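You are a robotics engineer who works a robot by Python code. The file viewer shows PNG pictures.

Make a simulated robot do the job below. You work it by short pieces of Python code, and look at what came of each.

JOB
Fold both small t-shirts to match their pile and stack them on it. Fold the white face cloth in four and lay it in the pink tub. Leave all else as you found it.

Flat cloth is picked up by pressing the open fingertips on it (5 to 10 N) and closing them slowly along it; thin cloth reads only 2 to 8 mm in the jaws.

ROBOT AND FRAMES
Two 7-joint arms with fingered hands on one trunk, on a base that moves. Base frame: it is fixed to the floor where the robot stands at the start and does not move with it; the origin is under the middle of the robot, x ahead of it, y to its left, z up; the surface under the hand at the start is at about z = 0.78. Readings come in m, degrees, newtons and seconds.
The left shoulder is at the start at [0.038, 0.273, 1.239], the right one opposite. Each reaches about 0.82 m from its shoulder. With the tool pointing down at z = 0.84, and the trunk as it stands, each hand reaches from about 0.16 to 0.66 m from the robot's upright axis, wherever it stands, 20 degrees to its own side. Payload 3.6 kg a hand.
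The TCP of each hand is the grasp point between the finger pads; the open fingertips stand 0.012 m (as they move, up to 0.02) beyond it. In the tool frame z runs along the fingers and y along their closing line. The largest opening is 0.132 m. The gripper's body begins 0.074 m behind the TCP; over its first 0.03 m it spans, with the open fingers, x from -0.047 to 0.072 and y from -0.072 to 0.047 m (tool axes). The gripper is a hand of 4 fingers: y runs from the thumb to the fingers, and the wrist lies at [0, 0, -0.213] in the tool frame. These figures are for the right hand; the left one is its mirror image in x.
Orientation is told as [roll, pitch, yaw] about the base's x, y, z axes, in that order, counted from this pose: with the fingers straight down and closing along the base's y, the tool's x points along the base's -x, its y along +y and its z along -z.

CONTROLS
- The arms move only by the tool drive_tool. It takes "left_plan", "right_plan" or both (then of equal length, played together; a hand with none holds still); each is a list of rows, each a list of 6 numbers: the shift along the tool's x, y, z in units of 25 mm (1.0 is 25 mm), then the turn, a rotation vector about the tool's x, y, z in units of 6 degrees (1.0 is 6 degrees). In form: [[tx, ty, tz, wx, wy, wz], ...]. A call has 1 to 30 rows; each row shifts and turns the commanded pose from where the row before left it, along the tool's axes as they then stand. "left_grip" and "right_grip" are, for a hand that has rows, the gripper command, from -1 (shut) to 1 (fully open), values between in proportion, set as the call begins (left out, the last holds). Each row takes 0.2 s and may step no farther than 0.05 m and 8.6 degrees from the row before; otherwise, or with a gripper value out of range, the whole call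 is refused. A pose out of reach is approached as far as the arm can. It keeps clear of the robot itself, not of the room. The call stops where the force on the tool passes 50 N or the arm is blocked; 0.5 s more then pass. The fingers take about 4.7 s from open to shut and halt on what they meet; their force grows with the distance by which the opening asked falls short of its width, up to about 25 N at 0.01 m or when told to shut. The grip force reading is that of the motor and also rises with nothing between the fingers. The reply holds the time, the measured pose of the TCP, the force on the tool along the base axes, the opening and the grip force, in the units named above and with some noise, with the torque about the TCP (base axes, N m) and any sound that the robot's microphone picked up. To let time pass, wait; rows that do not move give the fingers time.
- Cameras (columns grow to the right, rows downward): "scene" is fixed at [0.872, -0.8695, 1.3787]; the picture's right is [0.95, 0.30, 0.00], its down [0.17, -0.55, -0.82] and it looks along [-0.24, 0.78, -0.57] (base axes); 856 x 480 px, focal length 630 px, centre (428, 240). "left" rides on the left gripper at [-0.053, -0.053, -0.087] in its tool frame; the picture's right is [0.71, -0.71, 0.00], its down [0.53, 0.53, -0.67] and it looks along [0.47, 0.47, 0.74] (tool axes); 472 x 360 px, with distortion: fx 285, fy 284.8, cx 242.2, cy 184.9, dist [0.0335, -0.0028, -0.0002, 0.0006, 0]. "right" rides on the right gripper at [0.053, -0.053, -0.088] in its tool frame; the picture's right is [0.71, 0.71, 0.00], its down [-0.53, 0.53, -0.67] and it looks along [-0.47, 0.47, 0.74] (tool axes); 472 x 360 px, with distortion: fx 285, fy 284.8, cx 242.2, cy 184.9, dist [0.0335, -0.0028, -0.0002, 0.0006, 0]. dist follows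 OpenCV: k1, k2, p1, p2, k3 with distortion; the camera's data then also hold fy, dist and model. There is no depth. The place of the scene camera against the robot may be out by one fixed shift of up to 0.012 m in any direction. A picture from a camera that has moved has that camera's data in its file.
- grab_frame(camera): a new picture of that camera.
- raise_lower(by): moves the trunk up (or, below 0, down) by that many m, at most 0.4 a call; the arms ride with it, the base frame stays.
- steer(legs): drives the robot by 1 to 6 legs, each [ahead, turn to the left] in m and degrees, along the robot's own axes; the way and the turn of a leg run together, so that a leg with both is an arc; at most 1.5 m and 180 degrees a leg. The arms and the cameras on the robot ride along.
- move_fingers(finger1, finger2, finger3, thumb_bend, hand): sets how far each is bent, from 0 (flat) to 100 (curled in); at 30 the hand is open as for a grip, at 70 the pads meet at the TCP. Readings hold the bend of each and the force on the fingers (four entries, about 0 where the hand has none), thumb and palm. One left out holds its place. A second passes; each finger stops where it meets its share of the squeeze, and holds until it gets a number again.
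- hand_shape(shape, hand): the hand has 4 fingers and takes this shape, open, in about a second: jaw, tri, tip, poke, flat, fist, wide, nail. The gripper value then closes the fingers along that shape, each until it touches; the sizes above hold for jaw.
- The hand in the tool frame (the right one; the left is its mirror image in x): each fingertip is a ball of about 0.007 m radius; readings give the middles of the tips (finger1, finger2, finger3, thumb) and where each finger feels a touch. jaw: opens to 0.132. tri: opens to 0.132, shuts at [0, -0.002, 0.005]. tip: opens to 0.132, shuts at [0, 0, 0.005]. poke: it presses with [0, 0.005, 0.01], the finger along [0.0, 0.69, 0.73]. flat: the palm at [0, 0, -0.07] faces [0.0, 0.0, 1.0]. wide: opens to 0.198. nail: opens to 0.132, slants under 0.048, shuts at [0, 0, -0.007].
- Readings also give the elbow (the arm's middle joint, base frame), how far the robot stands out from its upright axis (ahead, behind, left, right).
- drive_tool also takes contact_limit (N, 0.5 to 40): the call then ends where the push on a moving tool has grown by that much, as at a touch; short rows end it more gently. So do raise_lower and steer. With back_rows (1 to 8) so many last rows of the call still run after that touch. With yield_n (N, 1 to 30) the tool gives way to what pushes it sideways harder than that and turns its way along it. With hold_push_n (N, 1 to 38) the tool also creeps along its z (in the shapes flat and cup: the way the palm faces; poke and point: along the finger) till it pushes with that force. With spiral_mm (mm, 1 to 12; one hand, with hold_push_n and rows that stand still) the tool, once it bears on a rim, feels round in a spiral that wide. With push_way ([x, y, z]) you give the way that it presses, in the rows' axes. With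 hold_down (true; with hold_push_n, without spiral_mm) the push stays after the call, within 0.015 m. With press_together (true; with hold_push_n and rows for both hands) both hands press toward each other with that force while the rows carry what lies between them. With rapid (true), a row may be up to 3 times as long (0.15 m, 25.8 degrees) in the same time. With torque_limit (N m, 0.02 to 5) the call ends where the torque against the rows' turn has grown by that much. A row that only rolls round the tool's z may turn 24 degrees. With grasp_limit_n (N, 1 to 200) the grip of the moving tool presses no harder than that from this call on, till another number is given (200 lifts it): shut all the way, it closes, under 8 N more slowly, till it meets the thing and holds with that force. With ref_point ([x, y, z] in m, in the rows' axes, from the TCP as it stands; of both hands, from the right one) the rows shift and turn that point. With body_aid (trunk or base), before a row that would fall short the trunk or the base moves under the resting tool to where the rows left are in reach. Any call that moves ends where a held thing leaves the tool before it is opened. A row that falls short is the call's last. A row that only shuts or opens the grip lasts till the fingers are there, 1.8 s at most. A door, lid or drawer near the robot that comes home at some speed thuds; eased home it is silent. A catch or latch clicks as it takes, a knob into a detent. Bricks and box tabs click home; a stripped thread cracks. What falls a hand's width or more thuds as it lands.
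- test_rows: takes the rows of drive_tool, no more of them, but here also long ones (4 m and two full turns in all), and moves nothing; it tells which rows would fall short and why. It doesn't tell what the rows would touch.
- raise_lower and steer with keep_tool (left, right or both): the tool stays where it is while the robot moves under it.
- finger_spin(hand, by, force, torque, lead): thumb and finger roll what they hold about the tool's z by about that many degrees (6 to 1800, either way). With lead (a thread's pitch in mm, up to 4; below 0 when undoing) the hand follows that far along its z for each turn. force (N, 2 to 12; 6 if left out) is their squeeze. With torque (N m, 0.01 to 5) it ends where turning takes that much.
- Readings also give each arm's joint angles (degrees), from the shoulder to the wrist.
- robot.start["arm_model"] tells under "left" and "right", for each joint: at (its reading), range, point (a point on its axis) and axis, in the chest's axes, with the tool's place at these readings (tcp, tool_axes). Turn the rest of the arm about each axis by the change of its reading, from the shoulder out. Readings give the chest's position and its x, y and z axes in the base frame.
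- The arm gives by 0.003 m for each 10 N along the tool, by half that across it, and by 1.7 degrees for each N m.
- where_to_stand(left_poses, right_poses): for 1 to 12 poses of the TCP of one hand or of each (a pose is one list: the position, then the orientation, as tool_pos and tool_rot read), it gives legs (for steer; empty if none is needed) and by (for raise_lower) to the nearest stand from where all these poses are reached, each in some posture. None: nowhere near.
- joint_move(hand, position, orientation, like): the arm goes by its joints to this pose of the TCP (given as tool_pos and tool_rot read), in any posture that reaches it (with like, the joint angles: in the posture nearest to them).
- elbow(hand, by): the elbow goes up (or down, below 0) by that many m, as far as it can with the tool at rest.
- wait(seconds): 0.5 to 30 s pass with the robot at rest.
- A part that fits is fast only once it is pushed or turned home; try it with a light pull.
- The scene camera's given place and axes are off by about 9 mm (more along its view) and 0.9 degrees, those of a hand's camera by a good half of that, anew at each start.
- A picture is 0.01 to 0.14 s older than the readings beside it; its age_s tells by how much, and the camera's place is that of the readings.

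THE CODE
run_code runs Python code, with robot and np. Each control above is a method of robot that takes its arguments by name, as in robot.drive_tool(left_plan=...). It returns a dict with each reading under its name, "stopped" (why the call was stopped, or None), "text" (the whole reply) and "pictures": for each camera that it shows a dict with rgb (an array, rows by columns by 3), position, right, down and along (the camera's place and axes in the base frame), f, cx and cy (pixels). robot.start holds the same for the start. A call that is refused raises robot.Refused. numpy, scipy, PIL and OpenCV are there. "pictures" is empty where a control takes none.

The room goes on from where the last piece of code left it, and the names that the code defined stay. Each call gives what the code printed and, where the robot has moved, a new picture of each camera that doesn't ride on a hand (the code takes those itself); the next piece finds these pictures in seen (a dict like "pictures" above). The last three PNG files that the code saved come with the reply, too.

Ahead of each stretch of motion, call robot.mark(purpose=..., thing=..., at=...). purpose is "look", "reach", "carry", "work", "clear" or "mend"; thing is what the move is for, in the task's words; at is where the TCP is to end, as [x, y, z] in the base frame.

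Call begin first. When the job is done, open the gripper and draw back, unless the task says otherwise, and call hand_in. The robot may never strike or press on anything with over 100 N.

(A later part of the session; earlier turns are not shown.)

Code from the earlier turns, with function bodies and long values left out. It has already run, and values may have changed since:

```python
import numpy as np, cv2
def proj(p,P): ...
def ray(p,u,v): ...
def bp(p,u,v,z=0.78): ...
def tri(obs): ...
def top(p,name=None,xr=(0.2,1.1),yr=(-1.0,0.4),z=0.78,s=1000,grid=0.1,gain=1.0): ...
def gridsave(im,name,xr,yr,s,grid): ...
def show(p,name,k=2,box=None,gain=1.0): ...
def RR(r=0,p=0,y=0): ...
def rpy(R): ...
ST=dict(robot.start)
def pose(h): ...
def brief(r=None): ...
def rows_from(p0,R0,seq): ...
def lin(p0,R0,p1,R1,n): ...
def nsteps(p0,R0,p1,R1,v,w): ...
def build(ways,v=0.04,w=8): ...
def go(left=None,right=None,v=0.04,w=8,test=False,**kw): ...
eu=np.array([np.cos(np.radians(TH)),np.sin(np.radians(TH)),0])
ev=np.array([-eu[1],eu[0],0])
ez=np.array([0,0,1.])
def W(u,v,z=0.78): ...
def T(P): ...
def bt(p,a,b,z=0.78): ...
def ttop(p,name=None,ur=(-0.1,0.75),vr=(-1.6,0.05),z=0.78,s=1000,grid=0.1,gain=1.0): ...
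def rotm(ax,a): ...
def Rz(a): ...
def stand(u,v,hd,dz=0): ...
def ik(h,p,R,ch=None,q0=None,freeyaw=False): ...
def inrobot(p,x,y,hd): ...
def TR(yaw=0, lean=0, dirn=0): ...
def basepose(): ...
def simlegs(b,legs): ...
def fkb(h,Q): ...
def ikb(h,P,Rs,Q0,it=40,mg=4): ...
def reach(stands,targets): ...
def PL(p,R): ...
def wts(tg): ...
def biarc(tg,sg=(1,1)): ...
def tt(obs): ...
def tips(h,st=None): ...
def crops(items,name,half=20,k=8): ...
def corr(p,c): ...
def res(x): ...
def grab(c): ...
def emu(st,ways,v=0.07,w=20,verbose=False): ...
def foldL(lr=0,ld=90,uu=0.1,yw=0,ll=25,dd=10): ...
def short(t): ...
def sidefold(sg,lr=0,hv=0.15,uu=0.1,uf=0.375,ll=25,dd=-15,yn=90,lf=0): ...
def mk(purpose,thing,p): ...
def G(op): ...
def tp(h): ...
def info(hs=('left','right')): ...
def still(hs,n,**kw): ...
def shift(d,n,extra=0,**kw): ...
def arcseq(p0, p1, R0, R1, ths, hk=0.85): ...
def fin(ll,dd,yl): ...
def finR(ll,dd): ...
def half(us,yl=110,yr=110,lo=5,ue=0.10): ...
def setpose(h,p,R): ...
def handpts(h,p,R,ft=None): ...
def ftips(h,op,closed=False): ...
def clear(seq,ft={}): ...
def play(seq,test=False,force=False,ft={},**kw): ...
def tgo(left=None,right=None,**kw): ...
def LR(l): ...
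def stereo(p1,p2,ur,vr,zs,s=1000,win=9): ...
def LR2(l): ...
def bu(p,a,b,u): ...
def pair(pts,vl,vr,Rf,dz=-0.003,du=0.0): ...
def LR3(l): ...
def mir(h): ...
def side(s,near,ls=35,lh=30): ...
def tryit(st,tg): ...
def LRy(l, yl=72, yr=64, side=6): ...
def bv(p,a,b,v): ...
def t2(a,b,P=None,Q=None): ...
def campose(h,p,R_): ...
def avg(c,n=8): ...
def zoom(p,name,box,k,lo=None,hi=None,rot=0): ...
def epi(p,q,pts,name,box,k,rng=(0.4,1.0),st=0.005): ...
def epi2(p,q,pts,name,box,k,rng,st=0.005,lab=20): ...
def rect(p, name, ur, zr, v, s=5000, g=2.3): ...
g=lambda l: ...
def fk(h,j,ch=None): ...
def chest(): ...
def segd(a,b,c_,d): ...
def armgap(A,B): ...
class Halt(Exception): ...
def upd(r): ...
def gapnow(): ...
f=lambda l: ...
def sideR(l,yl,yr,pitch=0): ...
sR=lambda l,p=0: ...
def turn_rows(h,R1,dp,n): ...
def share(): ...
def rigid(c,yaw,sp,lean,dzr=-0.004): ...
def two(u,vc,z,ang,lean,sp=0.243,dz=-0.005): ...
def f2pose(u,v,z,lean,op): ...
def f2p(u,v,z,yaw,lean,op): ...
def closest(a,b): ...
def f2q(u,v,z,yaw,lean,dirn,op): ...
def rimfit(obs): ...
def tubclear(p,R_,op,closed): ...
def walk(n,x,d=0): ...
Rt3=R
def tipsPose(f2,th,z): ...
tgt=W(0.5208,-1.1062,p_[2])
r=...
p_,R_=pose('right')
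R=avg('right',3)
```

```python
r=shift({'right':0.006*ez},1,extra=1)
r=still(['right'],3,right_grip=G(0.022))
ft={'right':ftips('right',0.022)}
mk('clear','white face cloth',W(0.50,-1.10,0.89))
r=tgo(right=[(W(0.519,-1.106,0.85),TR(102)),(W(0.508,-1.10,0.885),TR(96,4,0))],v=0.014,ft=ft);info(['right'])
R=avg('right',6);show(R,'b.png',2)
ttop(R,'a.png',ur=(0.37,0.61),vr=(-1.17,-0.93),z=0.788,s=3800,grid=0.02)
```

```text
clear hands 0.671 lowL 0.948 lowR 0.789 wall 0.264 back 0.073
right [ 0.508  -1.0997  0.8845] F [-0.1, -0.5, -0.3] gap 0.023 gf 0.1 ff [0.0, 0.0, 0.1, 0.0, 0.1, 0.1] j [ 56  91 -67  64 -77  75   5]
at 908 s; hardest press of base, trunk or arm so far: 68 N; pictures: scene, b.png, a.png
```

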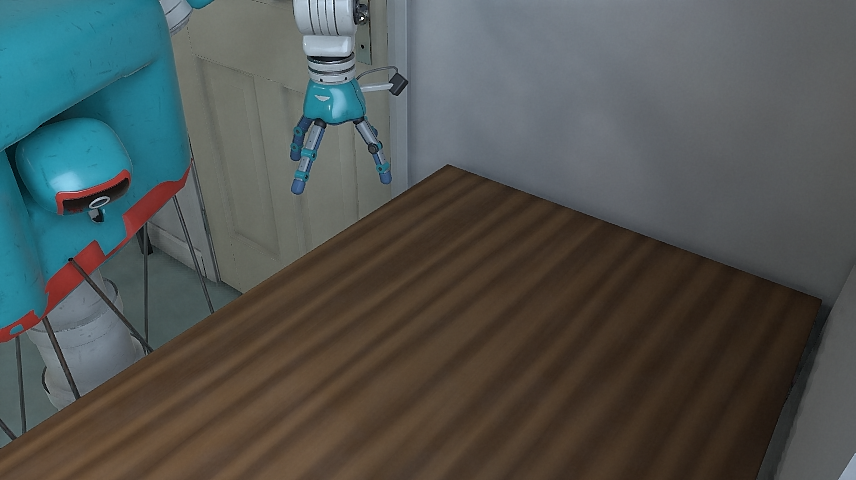

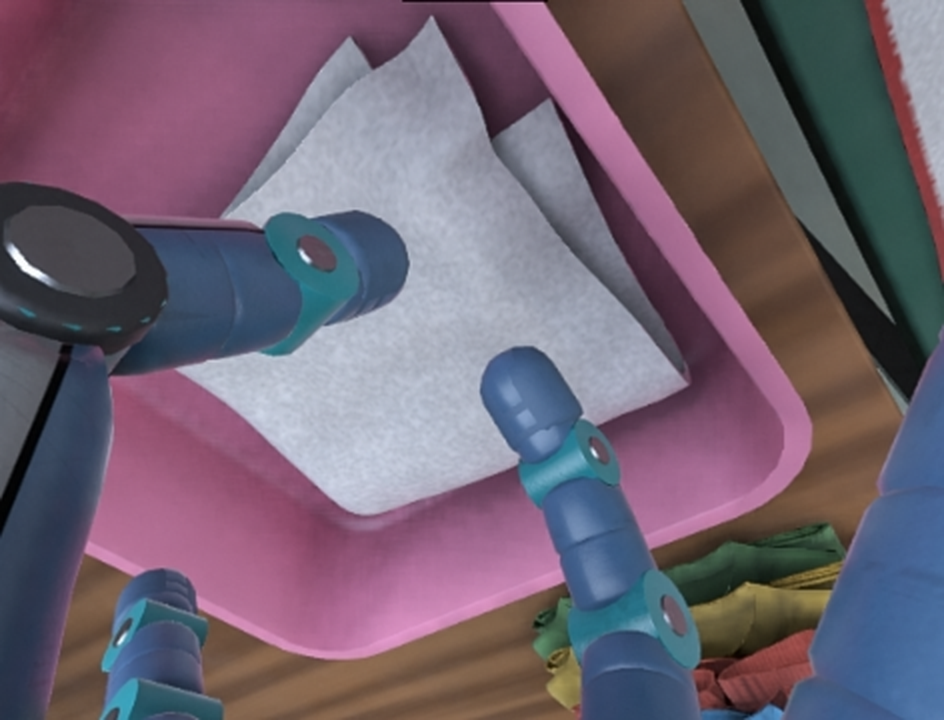

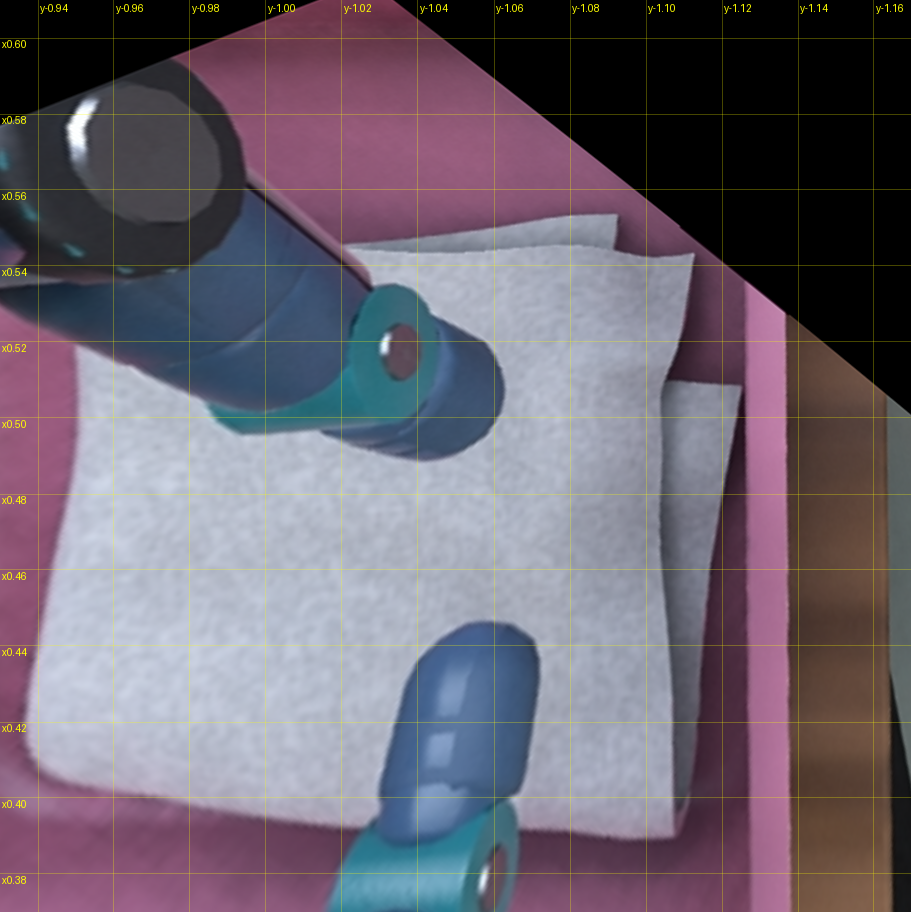

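```python
Rt4=R
p_,R_=pose('right')
def fakecam(p,Rr):
    M=Rr@R_.T;c=dict(Rt4);c['position']=p+M@(np.array(Rt4['position'])-p_)
    for k in ('right','down','along'): c[k]=M@np.array(Rt4[k])
    return c
cb=fakecam(W(0.5093,-1.1065,0.7962),TR(97.5));ca=fakecam(W(0.52,-1.1063,0.7936),TR(104,1,194))
for z in (0.805,0.815):
    print(z,'before',bt(cb,585/2,680/2,z),bt(cb,400/2,719/2,z),'closed',bt(ca,555/2,668/2,z),bt(ca,385/2,719/2,z))
    print('  hover1',bt(Rt3,636/2,445/2,z),bt(Rt3,500/2,490/2,z),bt(Rt3,310/2,540/2,z),' now',bt(Rt4,690/2,382/2,z),bt(Rt4,500/2,468/2,z),bt(Rt4,365/2,515/2,z))
print('left edge before',bt(cb,42/2,645/2,0.80),bt(cb,110/2,680/2,0.80),'closed',bt(ca,92/2,655/2,0.80),bt(ca,120/2,685/2,0.80))
print('inner corner closed',bt(ca,300/2,228/2,0.786))
```

```text
0.805 before [ 0.3944 -1.0626  0.805 ] [ 0.4024 -0.9961  0.805 ] closed [ 0.4156 -1.073   0.805 ] [ 0.4069 -1.0068  0.805 ]
  hover1 [ 0.3931 -1.0958  0.805 ] [ 0.4006 -1.0399  0.805 ] [ 0.4213 -0.9516  0.805 ]  now [ 0.4059 -1.1119  0.805 ] [ 0.4096 -1.0301  0.805 ] [ 0.4207 -0.9612  0.805 ]
0.815 before [ 0.4193 -1.0761  0.815 ] [ 0.426  -1.0199  0.815 ] closed [ 0.4411 -1.0845  0.815 ] [ 0.4338 -1.0291  0.815 ]
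  hover1 [ 0.4049 -1.0996  0.815 ] [ 0.4118 -1.0479  0.815 ] [ 0.431 -0.966  0.815]  now [ 0.4151 -1.114   0.815 ] [ 0.4185 -1.0375  0.815 ] [ 0.4289 -0.973   0.815 ]
left edge before [ 0.4986 -0.9484  0.8   ] [ 0.4733 -0.9385  0.8   ] closed [ 0.4833 -0.9627  0.8   ] [ 0.4647 -0.9492  0.8   ]
inner corner closed [ 0.5484 -1.0969  0.786 ]
at 908 s; hardest press of base, trunk or arm so far: 68 N; pictures: none, as the robot has not moved
```

```python
mk('mend','white face cloth',W(0.468,-1.025,0.805))
ft={'right':ftips('right',0.036)}
r=tgo(right=[(W(0.468,-1.026,0.872),TR(82))],v=0.02,w=6,ft=ft,right_grip=G(0.036));info(['right'])
R=avg('right',6);show(R,'b.png',2);Rt5=R
ttop(R,'a.png',ur=(0.36,0.62),vr=(-1.16,-0.89),z=0.847,s=3400,grid=0.02)
p_,R_=pose('right');print([T(p_+R_@np.array(t)).round(4) for t in ST['right_fingertips']])
```

```text
clear hands 0.604 lowL 0.948 lowR 0.860 wall 0.264 back 0.104
right [ 0.4682 -1.0257  0.8711] F [0.2, -0.7, -0.1] gap 0.0362 gf 0.1 ff [0.1, 0.0, 0.0, 0.0, 0.1, 0.0] j [ 56  92 -68  82 -80  75  35]
[array([ 0.4553, -1.1201,  0.8805]), array([ 0.4451, -1.0221,  0.8658]), array([ 0.481 , -0.9299,  0.8808]), array([ 0.4925, -1.0291,  0.8668])]
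at 909 s; hardest press of base, trunk or arm so far: 68 N; pictures: scene, b.png, a.png
```

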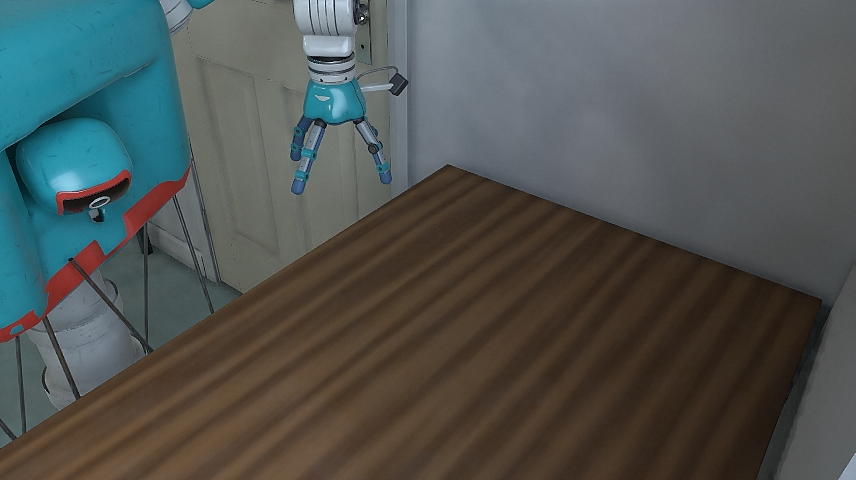

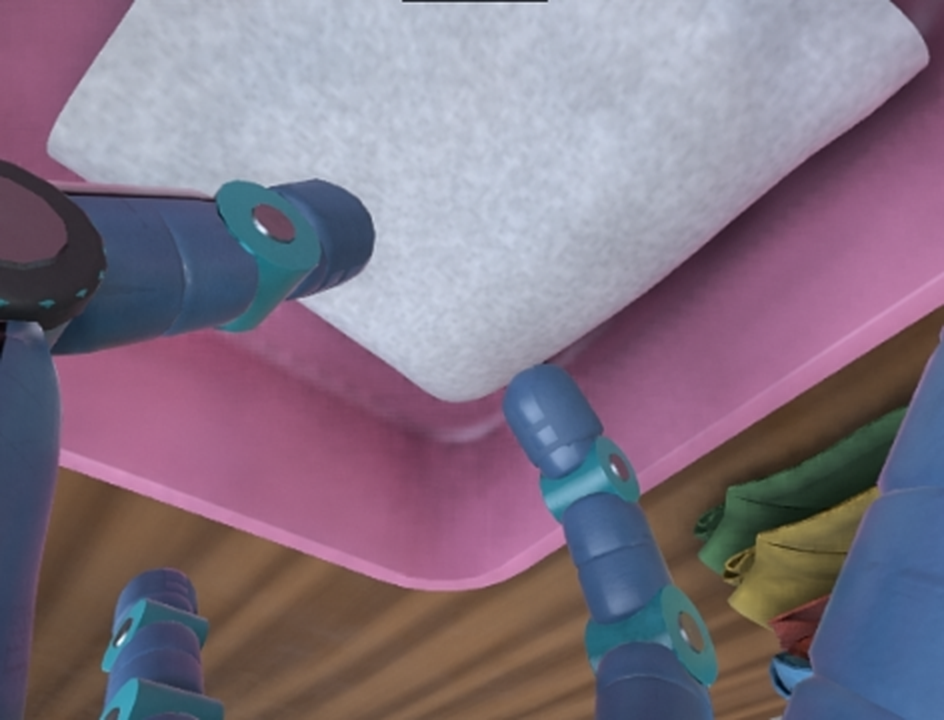

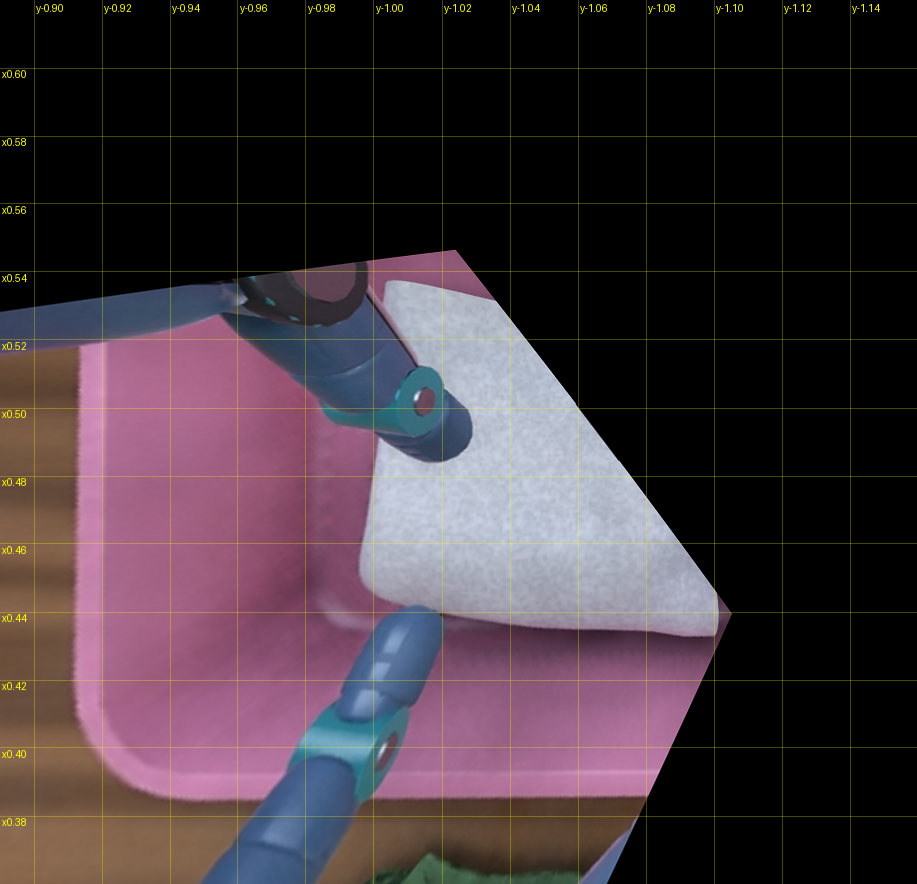

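```python
r=tgo(right=[(W(0.467,-1.027,0.84),TR(79)),(W(0.467,-1.027,0.808),TR(79))],v=0.008,ft=ft,contact_limit=4);info(['right'])
r=still(['right'],6,hold_push_n=3);info(['right'])
R=avg('right',2);show(R,'c.png',2)
r=shift({'right':0.037*eu+0.0005*ev},6,hold_push_n=3);info(['right'])
R=avg('right',4);show(R,'b.png',2)
ttop(R,'a.png',ur=(0.36,0.62),vr=(-1.16,-0.89),z=0.80,s=3400,grid=0.02)
```

```text
clear hands 0.605 lowL 0.948 lowR 0.796 wall 0.264 back 0.150
right [ 0.4665 -1.0272  0.8087] F [0.2, -0.7, 2.0] gap 0.0368 gf 0.0 ff [0.0, 0.1, 0.0, 0.1, 0.1, 0.1] j [ 51  88 -70  78 -81  68  38]
right [ 0.4666 -1.0275  0.8082] F [0.3, -0.4, 2.9] gap 0.0355 gf 0.0 ff [0.0, 0.1, 0.0, 0.0, 0.0, 0.1] j [ 51  88 -70  78 -81  68  38]
right [ 0.5036 -1.0269  0.8075] F [-0.2, -0.5, 0.7] gap 0.0342 gf 5.1 ff [0.1, 0.1, 0.0, 0.0, 0.0, 0.0] j [ 54  81 -69  65 -81  72  32]
at 916 s; hardest press of base, trunk or arm so far: 68 N; pictures: scene, c.png, b.png, a.png
```

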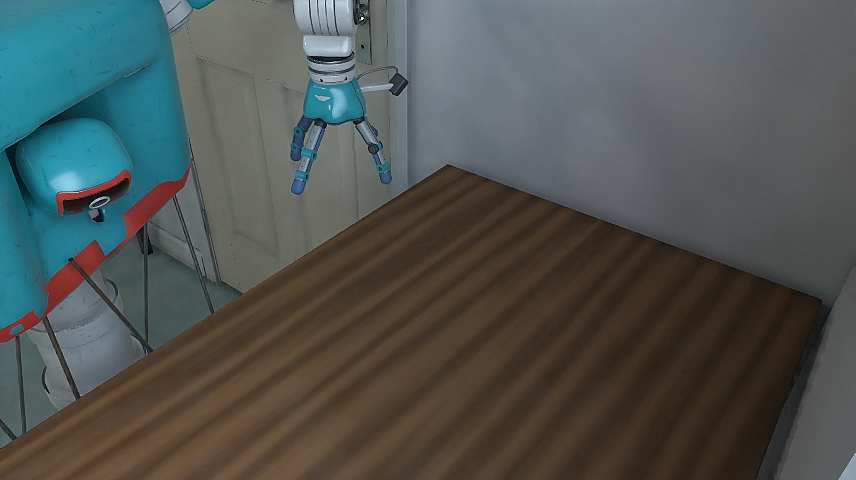

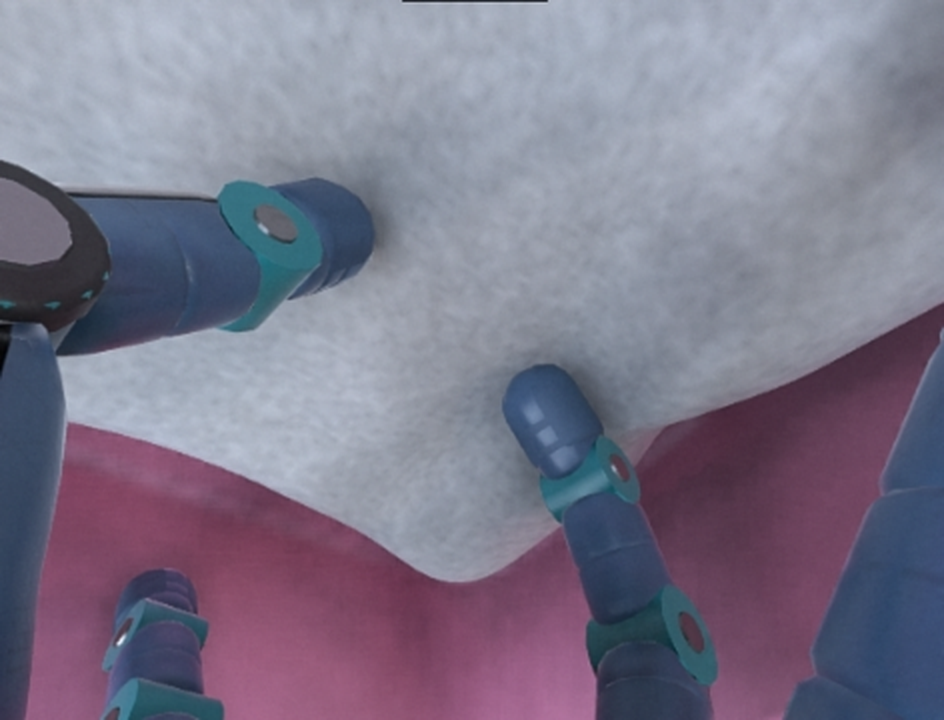

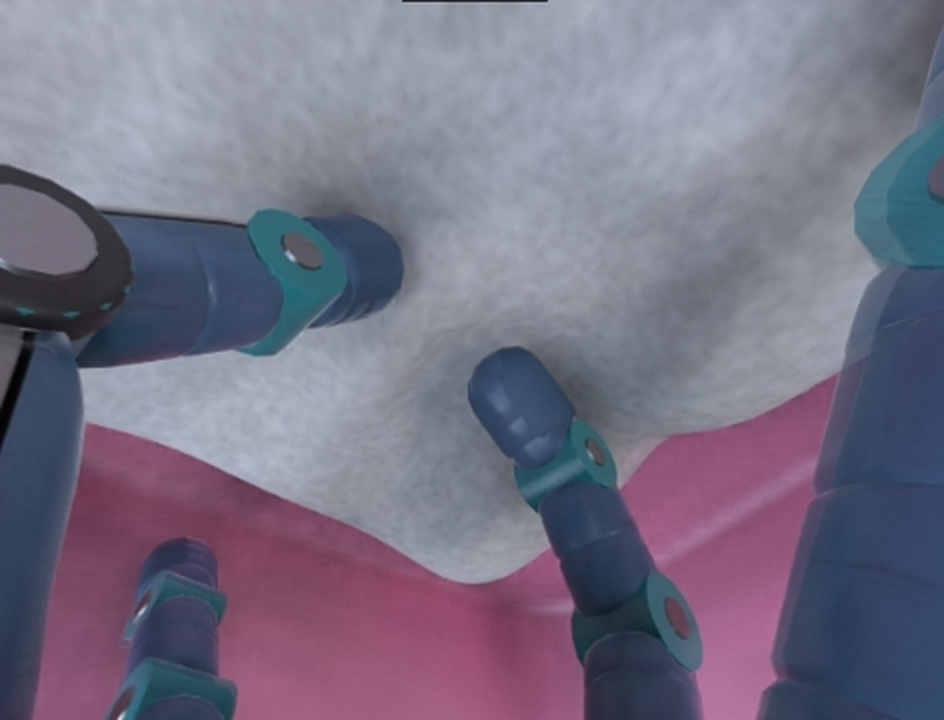

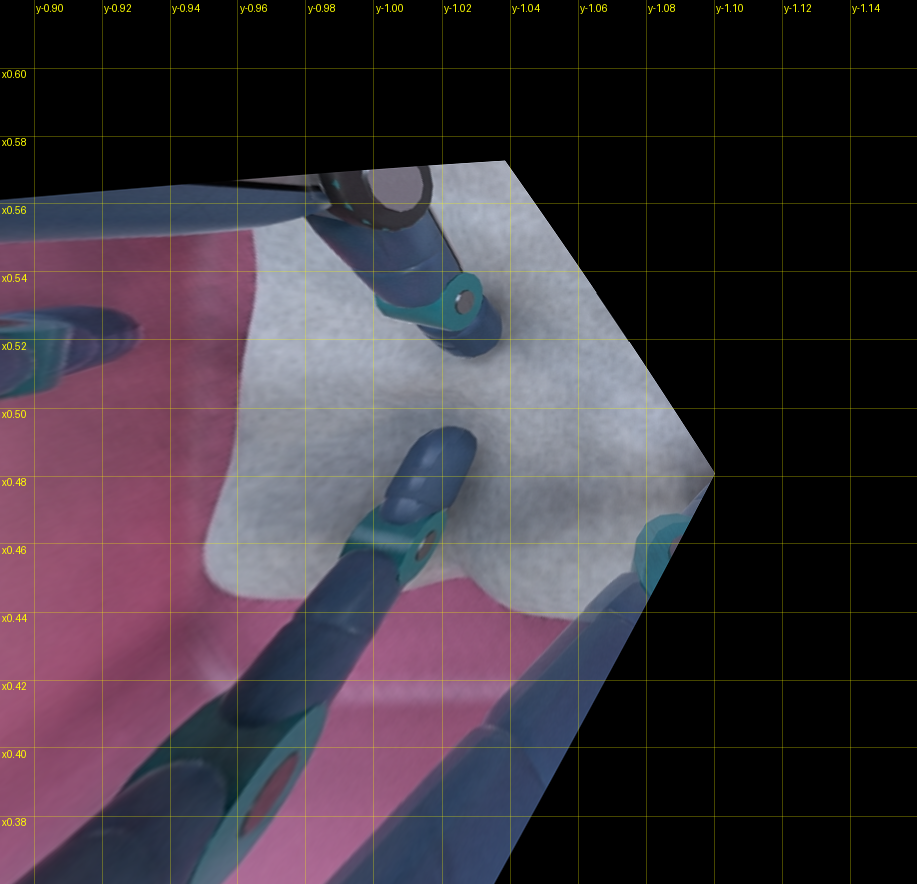

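```python
ft={'right':ftips('right',0.039)}
r=tgo(right=[(W(0.50,-1.027,0.826),TR(80,3,-8)),(W(0.468,-1.027,0.83),TR(82,12,-8))],v=0.012,w=4,ft=ft,right_grip=G(0.039))
R=avg('right',4);show(R,'b.png',2)
ttop(R,'a.png',ur=(0.36,0.62),vr=(-1.16,-0.89),z=0.803,s=3400,grid=0.02)
print(tubclear(W(0.4625,-1.027,0.802),TR(82,14,-8),0.039,False),T(R['position']))
```

```text
clear hands 0.581 lowL 0.948 lowR 0.798 wall 0.264 back 0.119
(np.float64(0.0067), 8) [ 0.4851955  -1.07858072  0.90915697]
at 917 s; hardest press of base, trunk or arm so far: 68 N; pictures: scene, b.png, a.png
```

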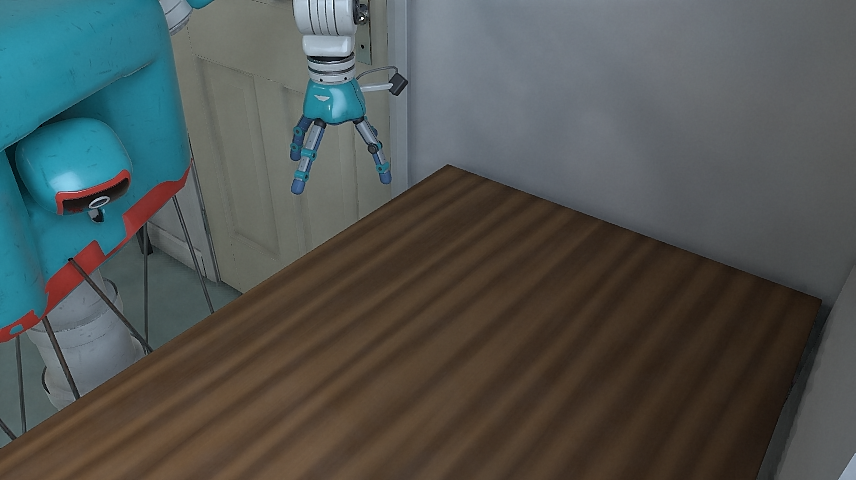

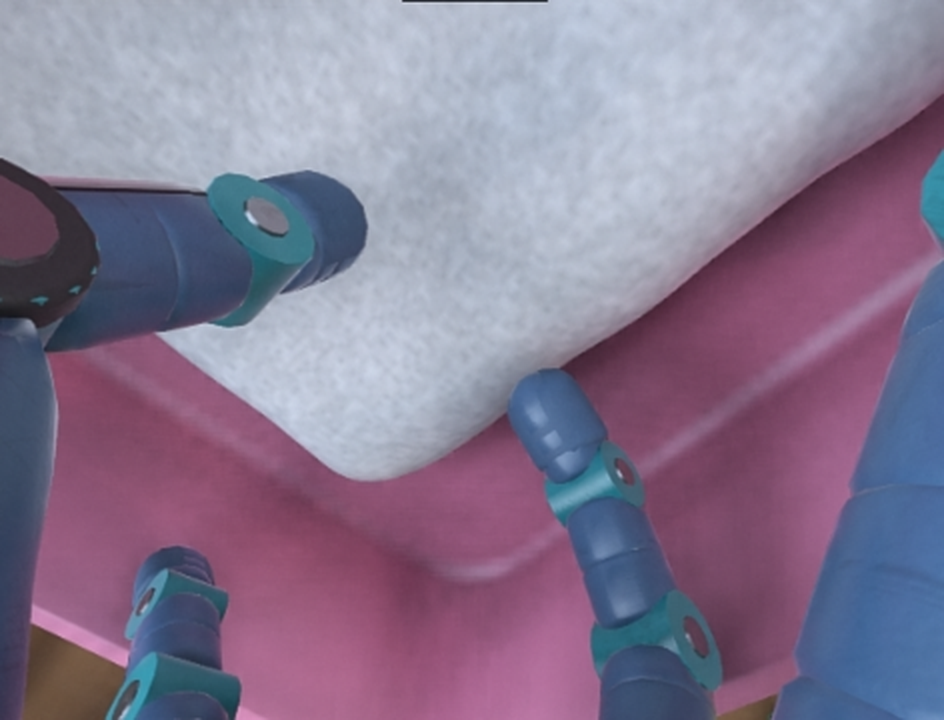

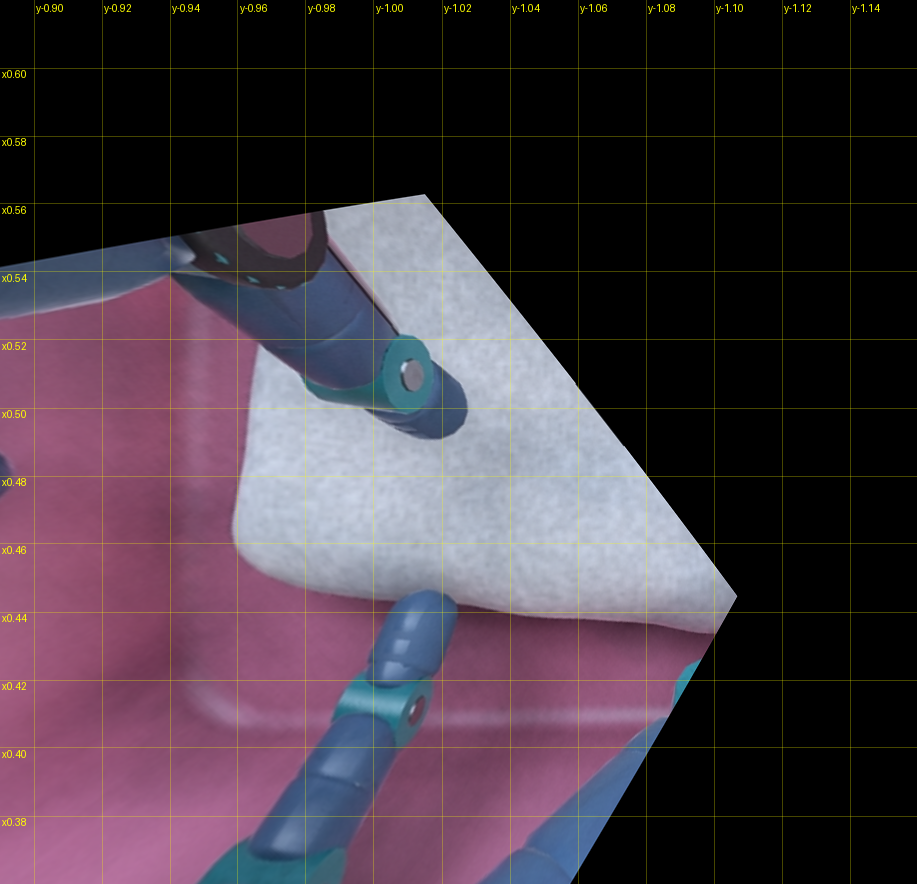

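```python
r=tgo(right=[(W(0.4585,-1.027,0.822),TR(82,12,-8)),(W(0.4585,-1.027,0.806),TR(82,12,-8))],v=0.006,w=4,ft=ft,contact_limit=4);info(['right'])
r=still(['right'],6,hold_push_n=5);info(['right'])
print('tq',(np.array(ST['right_wrist_torque'])@eu).round(3),(np.array(ST['right_wrist_torque'])@ev).round(3))
p_,R_=pose('right');print([T(p_+R_@np.array(t)).round(4) for t in ST['right_fingertips']])
R=avg('right',3);show(R,'b.png',2)
```

```text
clear hands 0.575 lowL 0.948 lowR 0.788 wall 0.264 back 0.172
right [ 0.4587 -1.0272  0.8063] F [-0.9, -0.9, -0.3] gap 0.039 gf 0.0 ff [0.1, 0.1, 0.1, 0.0, 0.0, 0.0] j [ 47  95 -70  94 -92  53  48]
right [ 0.4603 -1.0269  0.7988] F [-1.9, -0.5, 3.0] gap 0.0397 gf 0.0 ff [0.0, 0.1, 0.0, 0.0, 0.1, 0.0] j [ 46  94 -70  93 -93  53  48]
tq 0.147 -0.137
[array([ 0.4455, -1.1191,  0.8065]), array([ 0.4359, -1.0237,  0.788 ]), array([ 0.4716, -0.9356,  0.8049]), array([ 0.4867, -1.0311,  0.799 ])]
at 920 s; hardest press of base, trunk or arm so far: 68 N; pictures: scene, b.png
```

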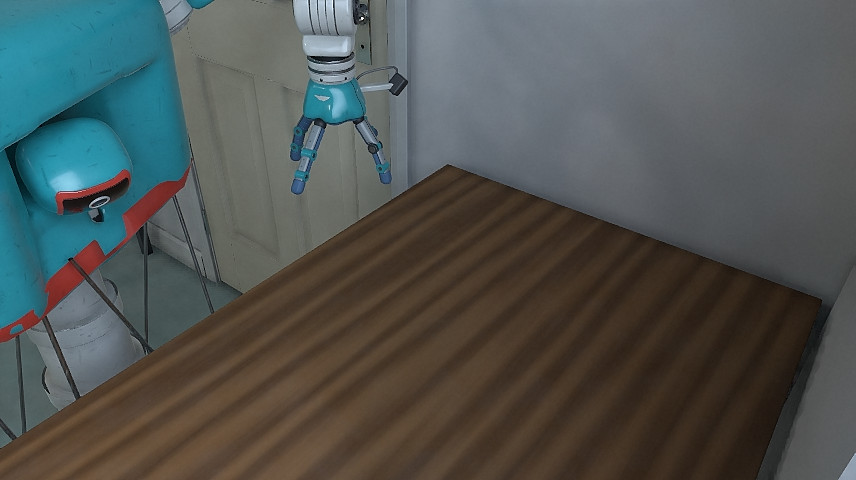

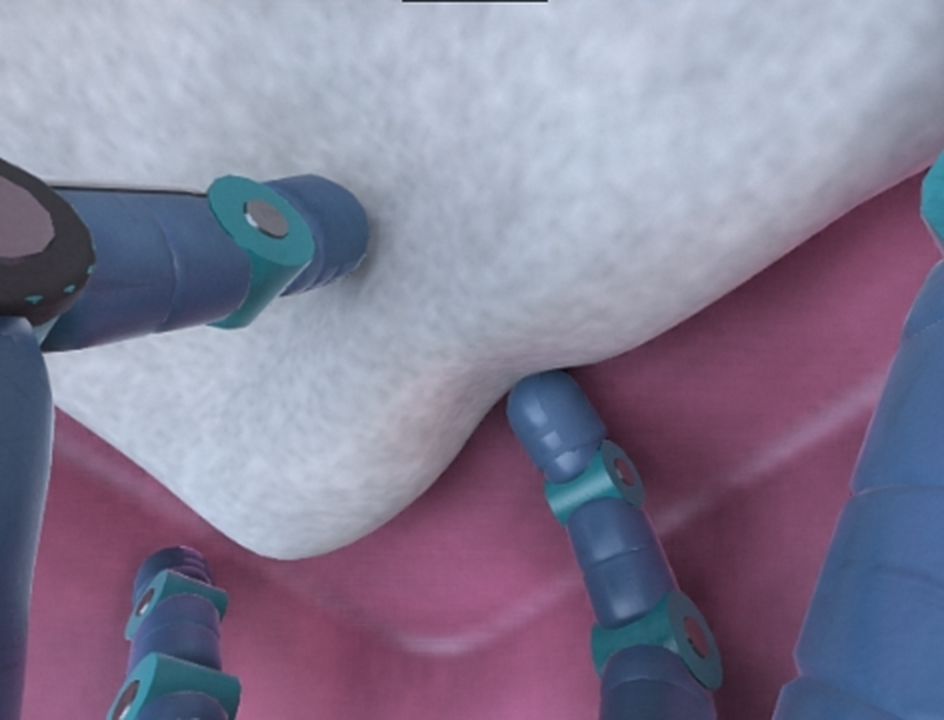

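```python
fw=np.cos(np.radians(-8))*eu+np.sin(np.radians(-8))*ev
r=upd(robot.drive_tool(right_plan=turn_rows('right',TR(82,17,-8),0.011*fw,5)+[[0]*6]*4,hold_push_n=6,right_grip=-1));info(['right'])
R=avg('right',3);show(R,'b.png',2)
```

```text
right [ 0.472  -1.0283  0.7983] F [-1.8, -0.3, 4.8] gap 0.015 gf 25.1 ff [0.0, 0.0, 0.0, 0.1, 0.0, 0.0] j [  45   94  -70   94 -100   49   54]
at 922 s; hardest press of base, trunk or arm so far: 68 N; pictures: scene, b.png
```

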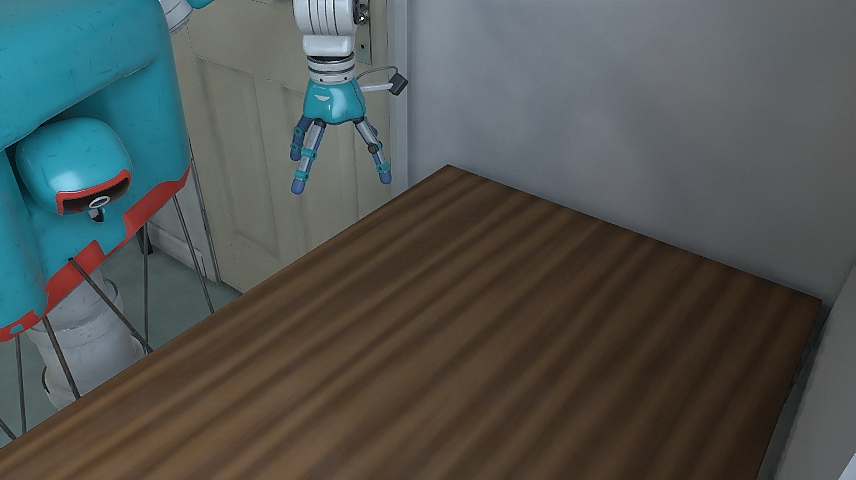

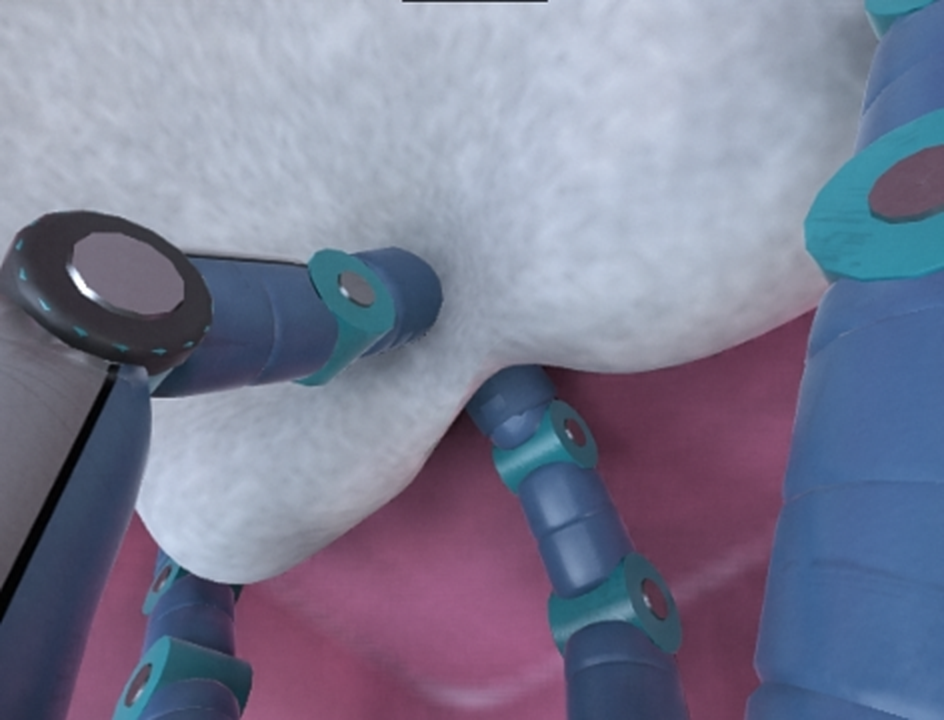

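```python
mk('mend','white face cloth',W(0.53,-1.024,0.85))
r=tgo(right=[(W(0.476,-1.027,0.84),TR(83,15,-7))],v=0.008,w=3);info(['right'])
R=avg('right',2);show(R,'c.png',2)
r=tgo(right=[(W(0.475,-1.024,0.90),TR(85,6,-5)),(W(0.46,-1.022,0.945),TR(87,6,177))],v=0.012,w=4);info(['right'])
R=avg('right',4);show(R,'b.png',2)
ttop(R,'a.png',ur=(0.36,0.62),vr=(-1.16,-0.89),z=0.80,s=3400,grid=0.02);print(T(R['position']))
```

```text
clear hands 0.571 lowL 0.948 lowR 0.787 wall 0.264 back 0.168
right [ 0.4765 -1.027   0.8364] F [-1.0, -0.7, -0.9] gap 0.0144 gf 24.9 ff [0.1, 0.0, 0.0, 0.0, 0.0, 0.0] j [ 49  96 -68  94 -94  56  47]
clear hands 0.581 lowL 0.948 lowR 0.828 wall 0.264 back 0.140
right [ 0.4597 -1.0228  0.9453] F [0.5, -0.3, 0.0] gap 0.0138 gf 24.7 ff [0.0, 0.1, 0.0, 0.1, 0.1, 0.1] j [ 62  92 -62  76 -77  93  28]
[ 0.50455091 -1.07426795  1.01344146]
at 927 s; hardest press of base, trunk or arm so far: 68 N; pictures: scene, c.png, b.png, a.png
```

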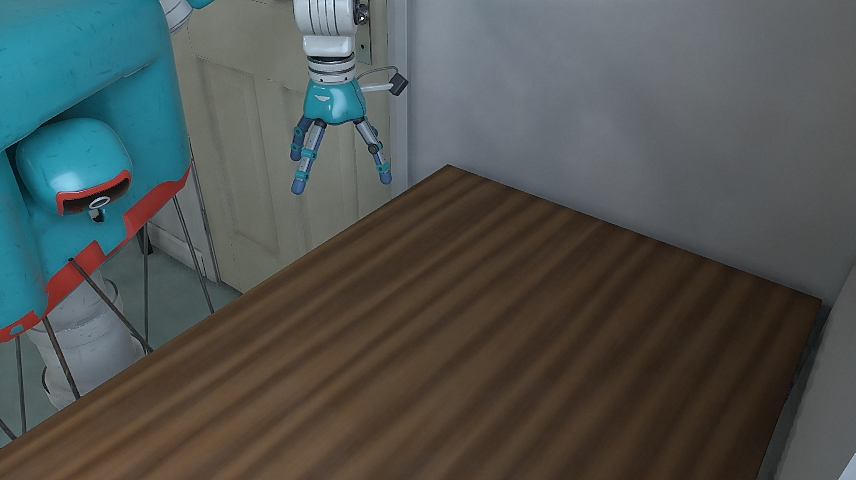

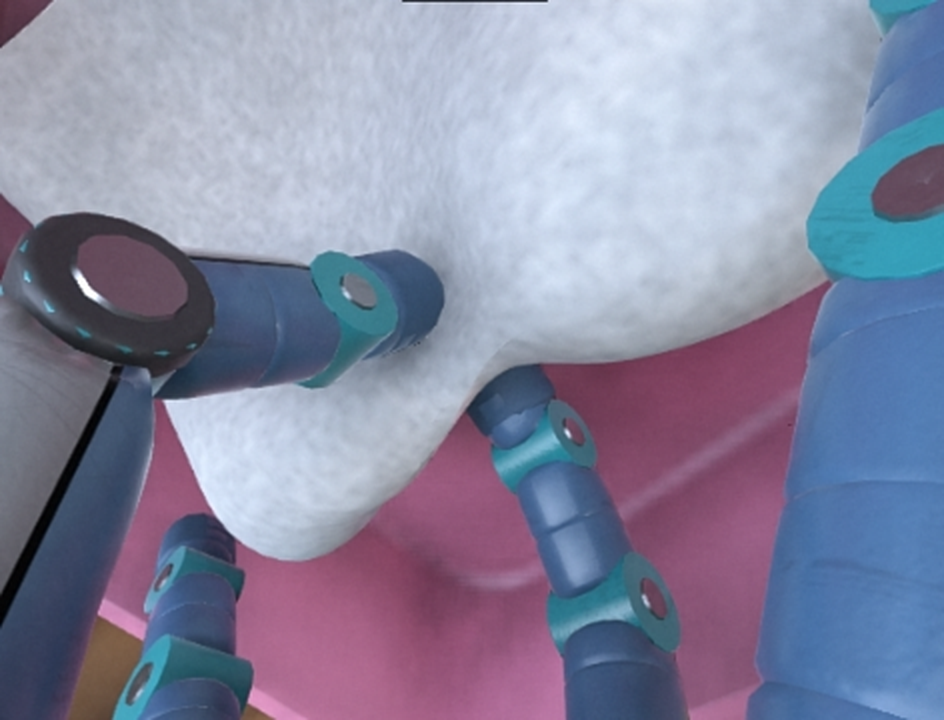

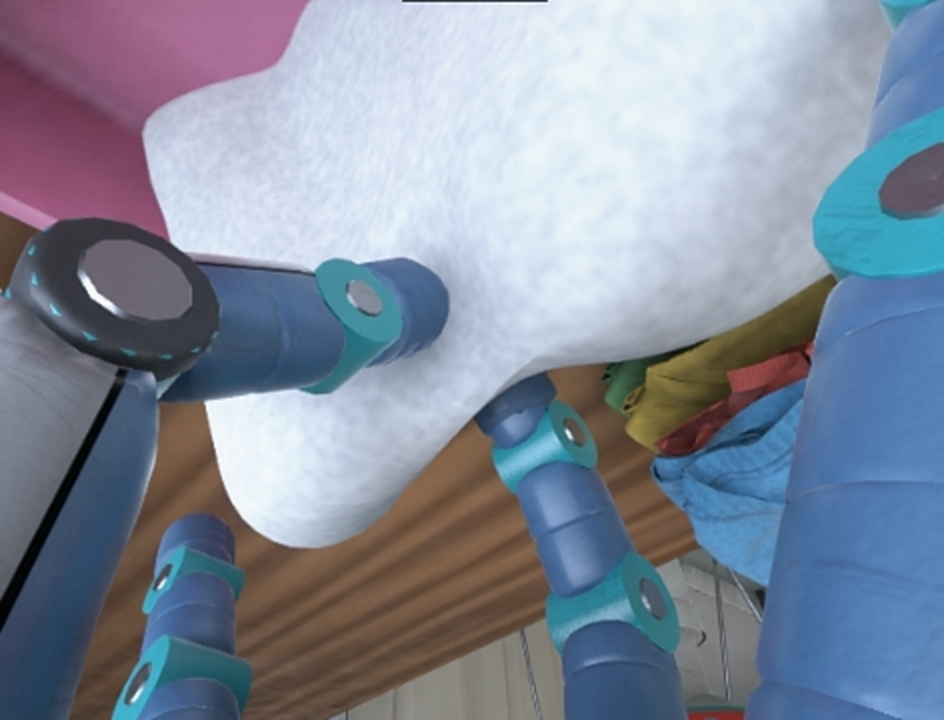

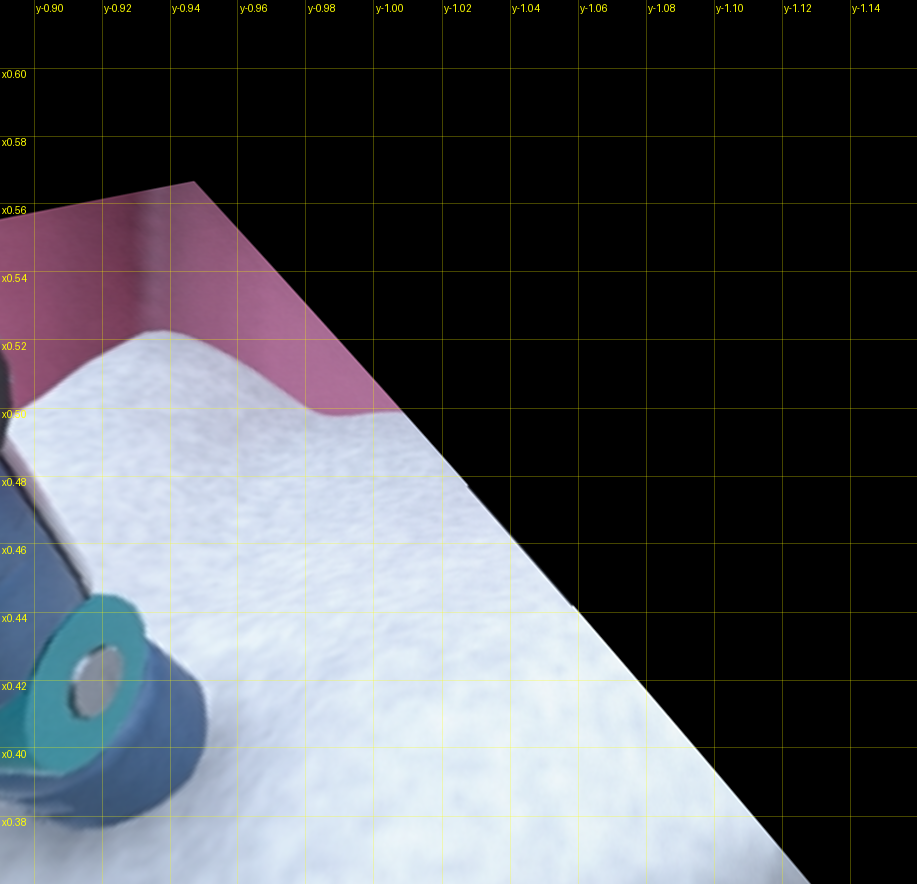

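```python
wr=[(W(0.468,-1.043,0.948),TR(130,22,220)),(W(0.49,-1.066,0.943),TR(178,46,268))]
nx=[(W(0.49,-1.07,0.915),TR(178,48,268)),(W(0.49,-1.02,0.89),TR(178,48,268)),(W(0.49,-0.99,0.86),TR(178,45,268))]
print(go(right=wr+nx,v=0.02,w=6,test=True)['text'].split('\n')[0])
r=tgo(right=wr,v=0.012,w=6);info(['right'])
R=avg('right',4);show(R,'b.png',2)
ttop(R,'a.png',ur=(0.36,0.62),vr=(-1.16,-0.89),z=0.80,s=3400,grid=0.02);print(T(R['position']))
```

```text
clear hands 0.479 lowL 0.948 lowR 0.839 wall 0.264 back 0.087
every row is in reach
right fingertips at the last pose, as now bent (base frame): [[0.769, -0.925, 0.86], [0.689, -0.901, 0.864], [0.614, -0.86, 0.859], [0.694, -0.888, 0.853]]
every row is in reach
clear hands 0.543 lowL 0.948 lowR 0.921 wall 0.264 back 0.087
right [ 0.4905 -1.0659  0.9428] F [0.3, -1.7, 0.2] gap 0.0134 gf 24.9 ff [0.0, 0.0, 0.0, 0.0, 0.0, 0.0] j [  72   79  -79   78 -116  108  -51]
[ 0.54263656 -0.98744036  0.96568775]
at 932 s; hardest press of base, trunk or arm so far: 68 N; pictures: scene, b.png, a.png
```

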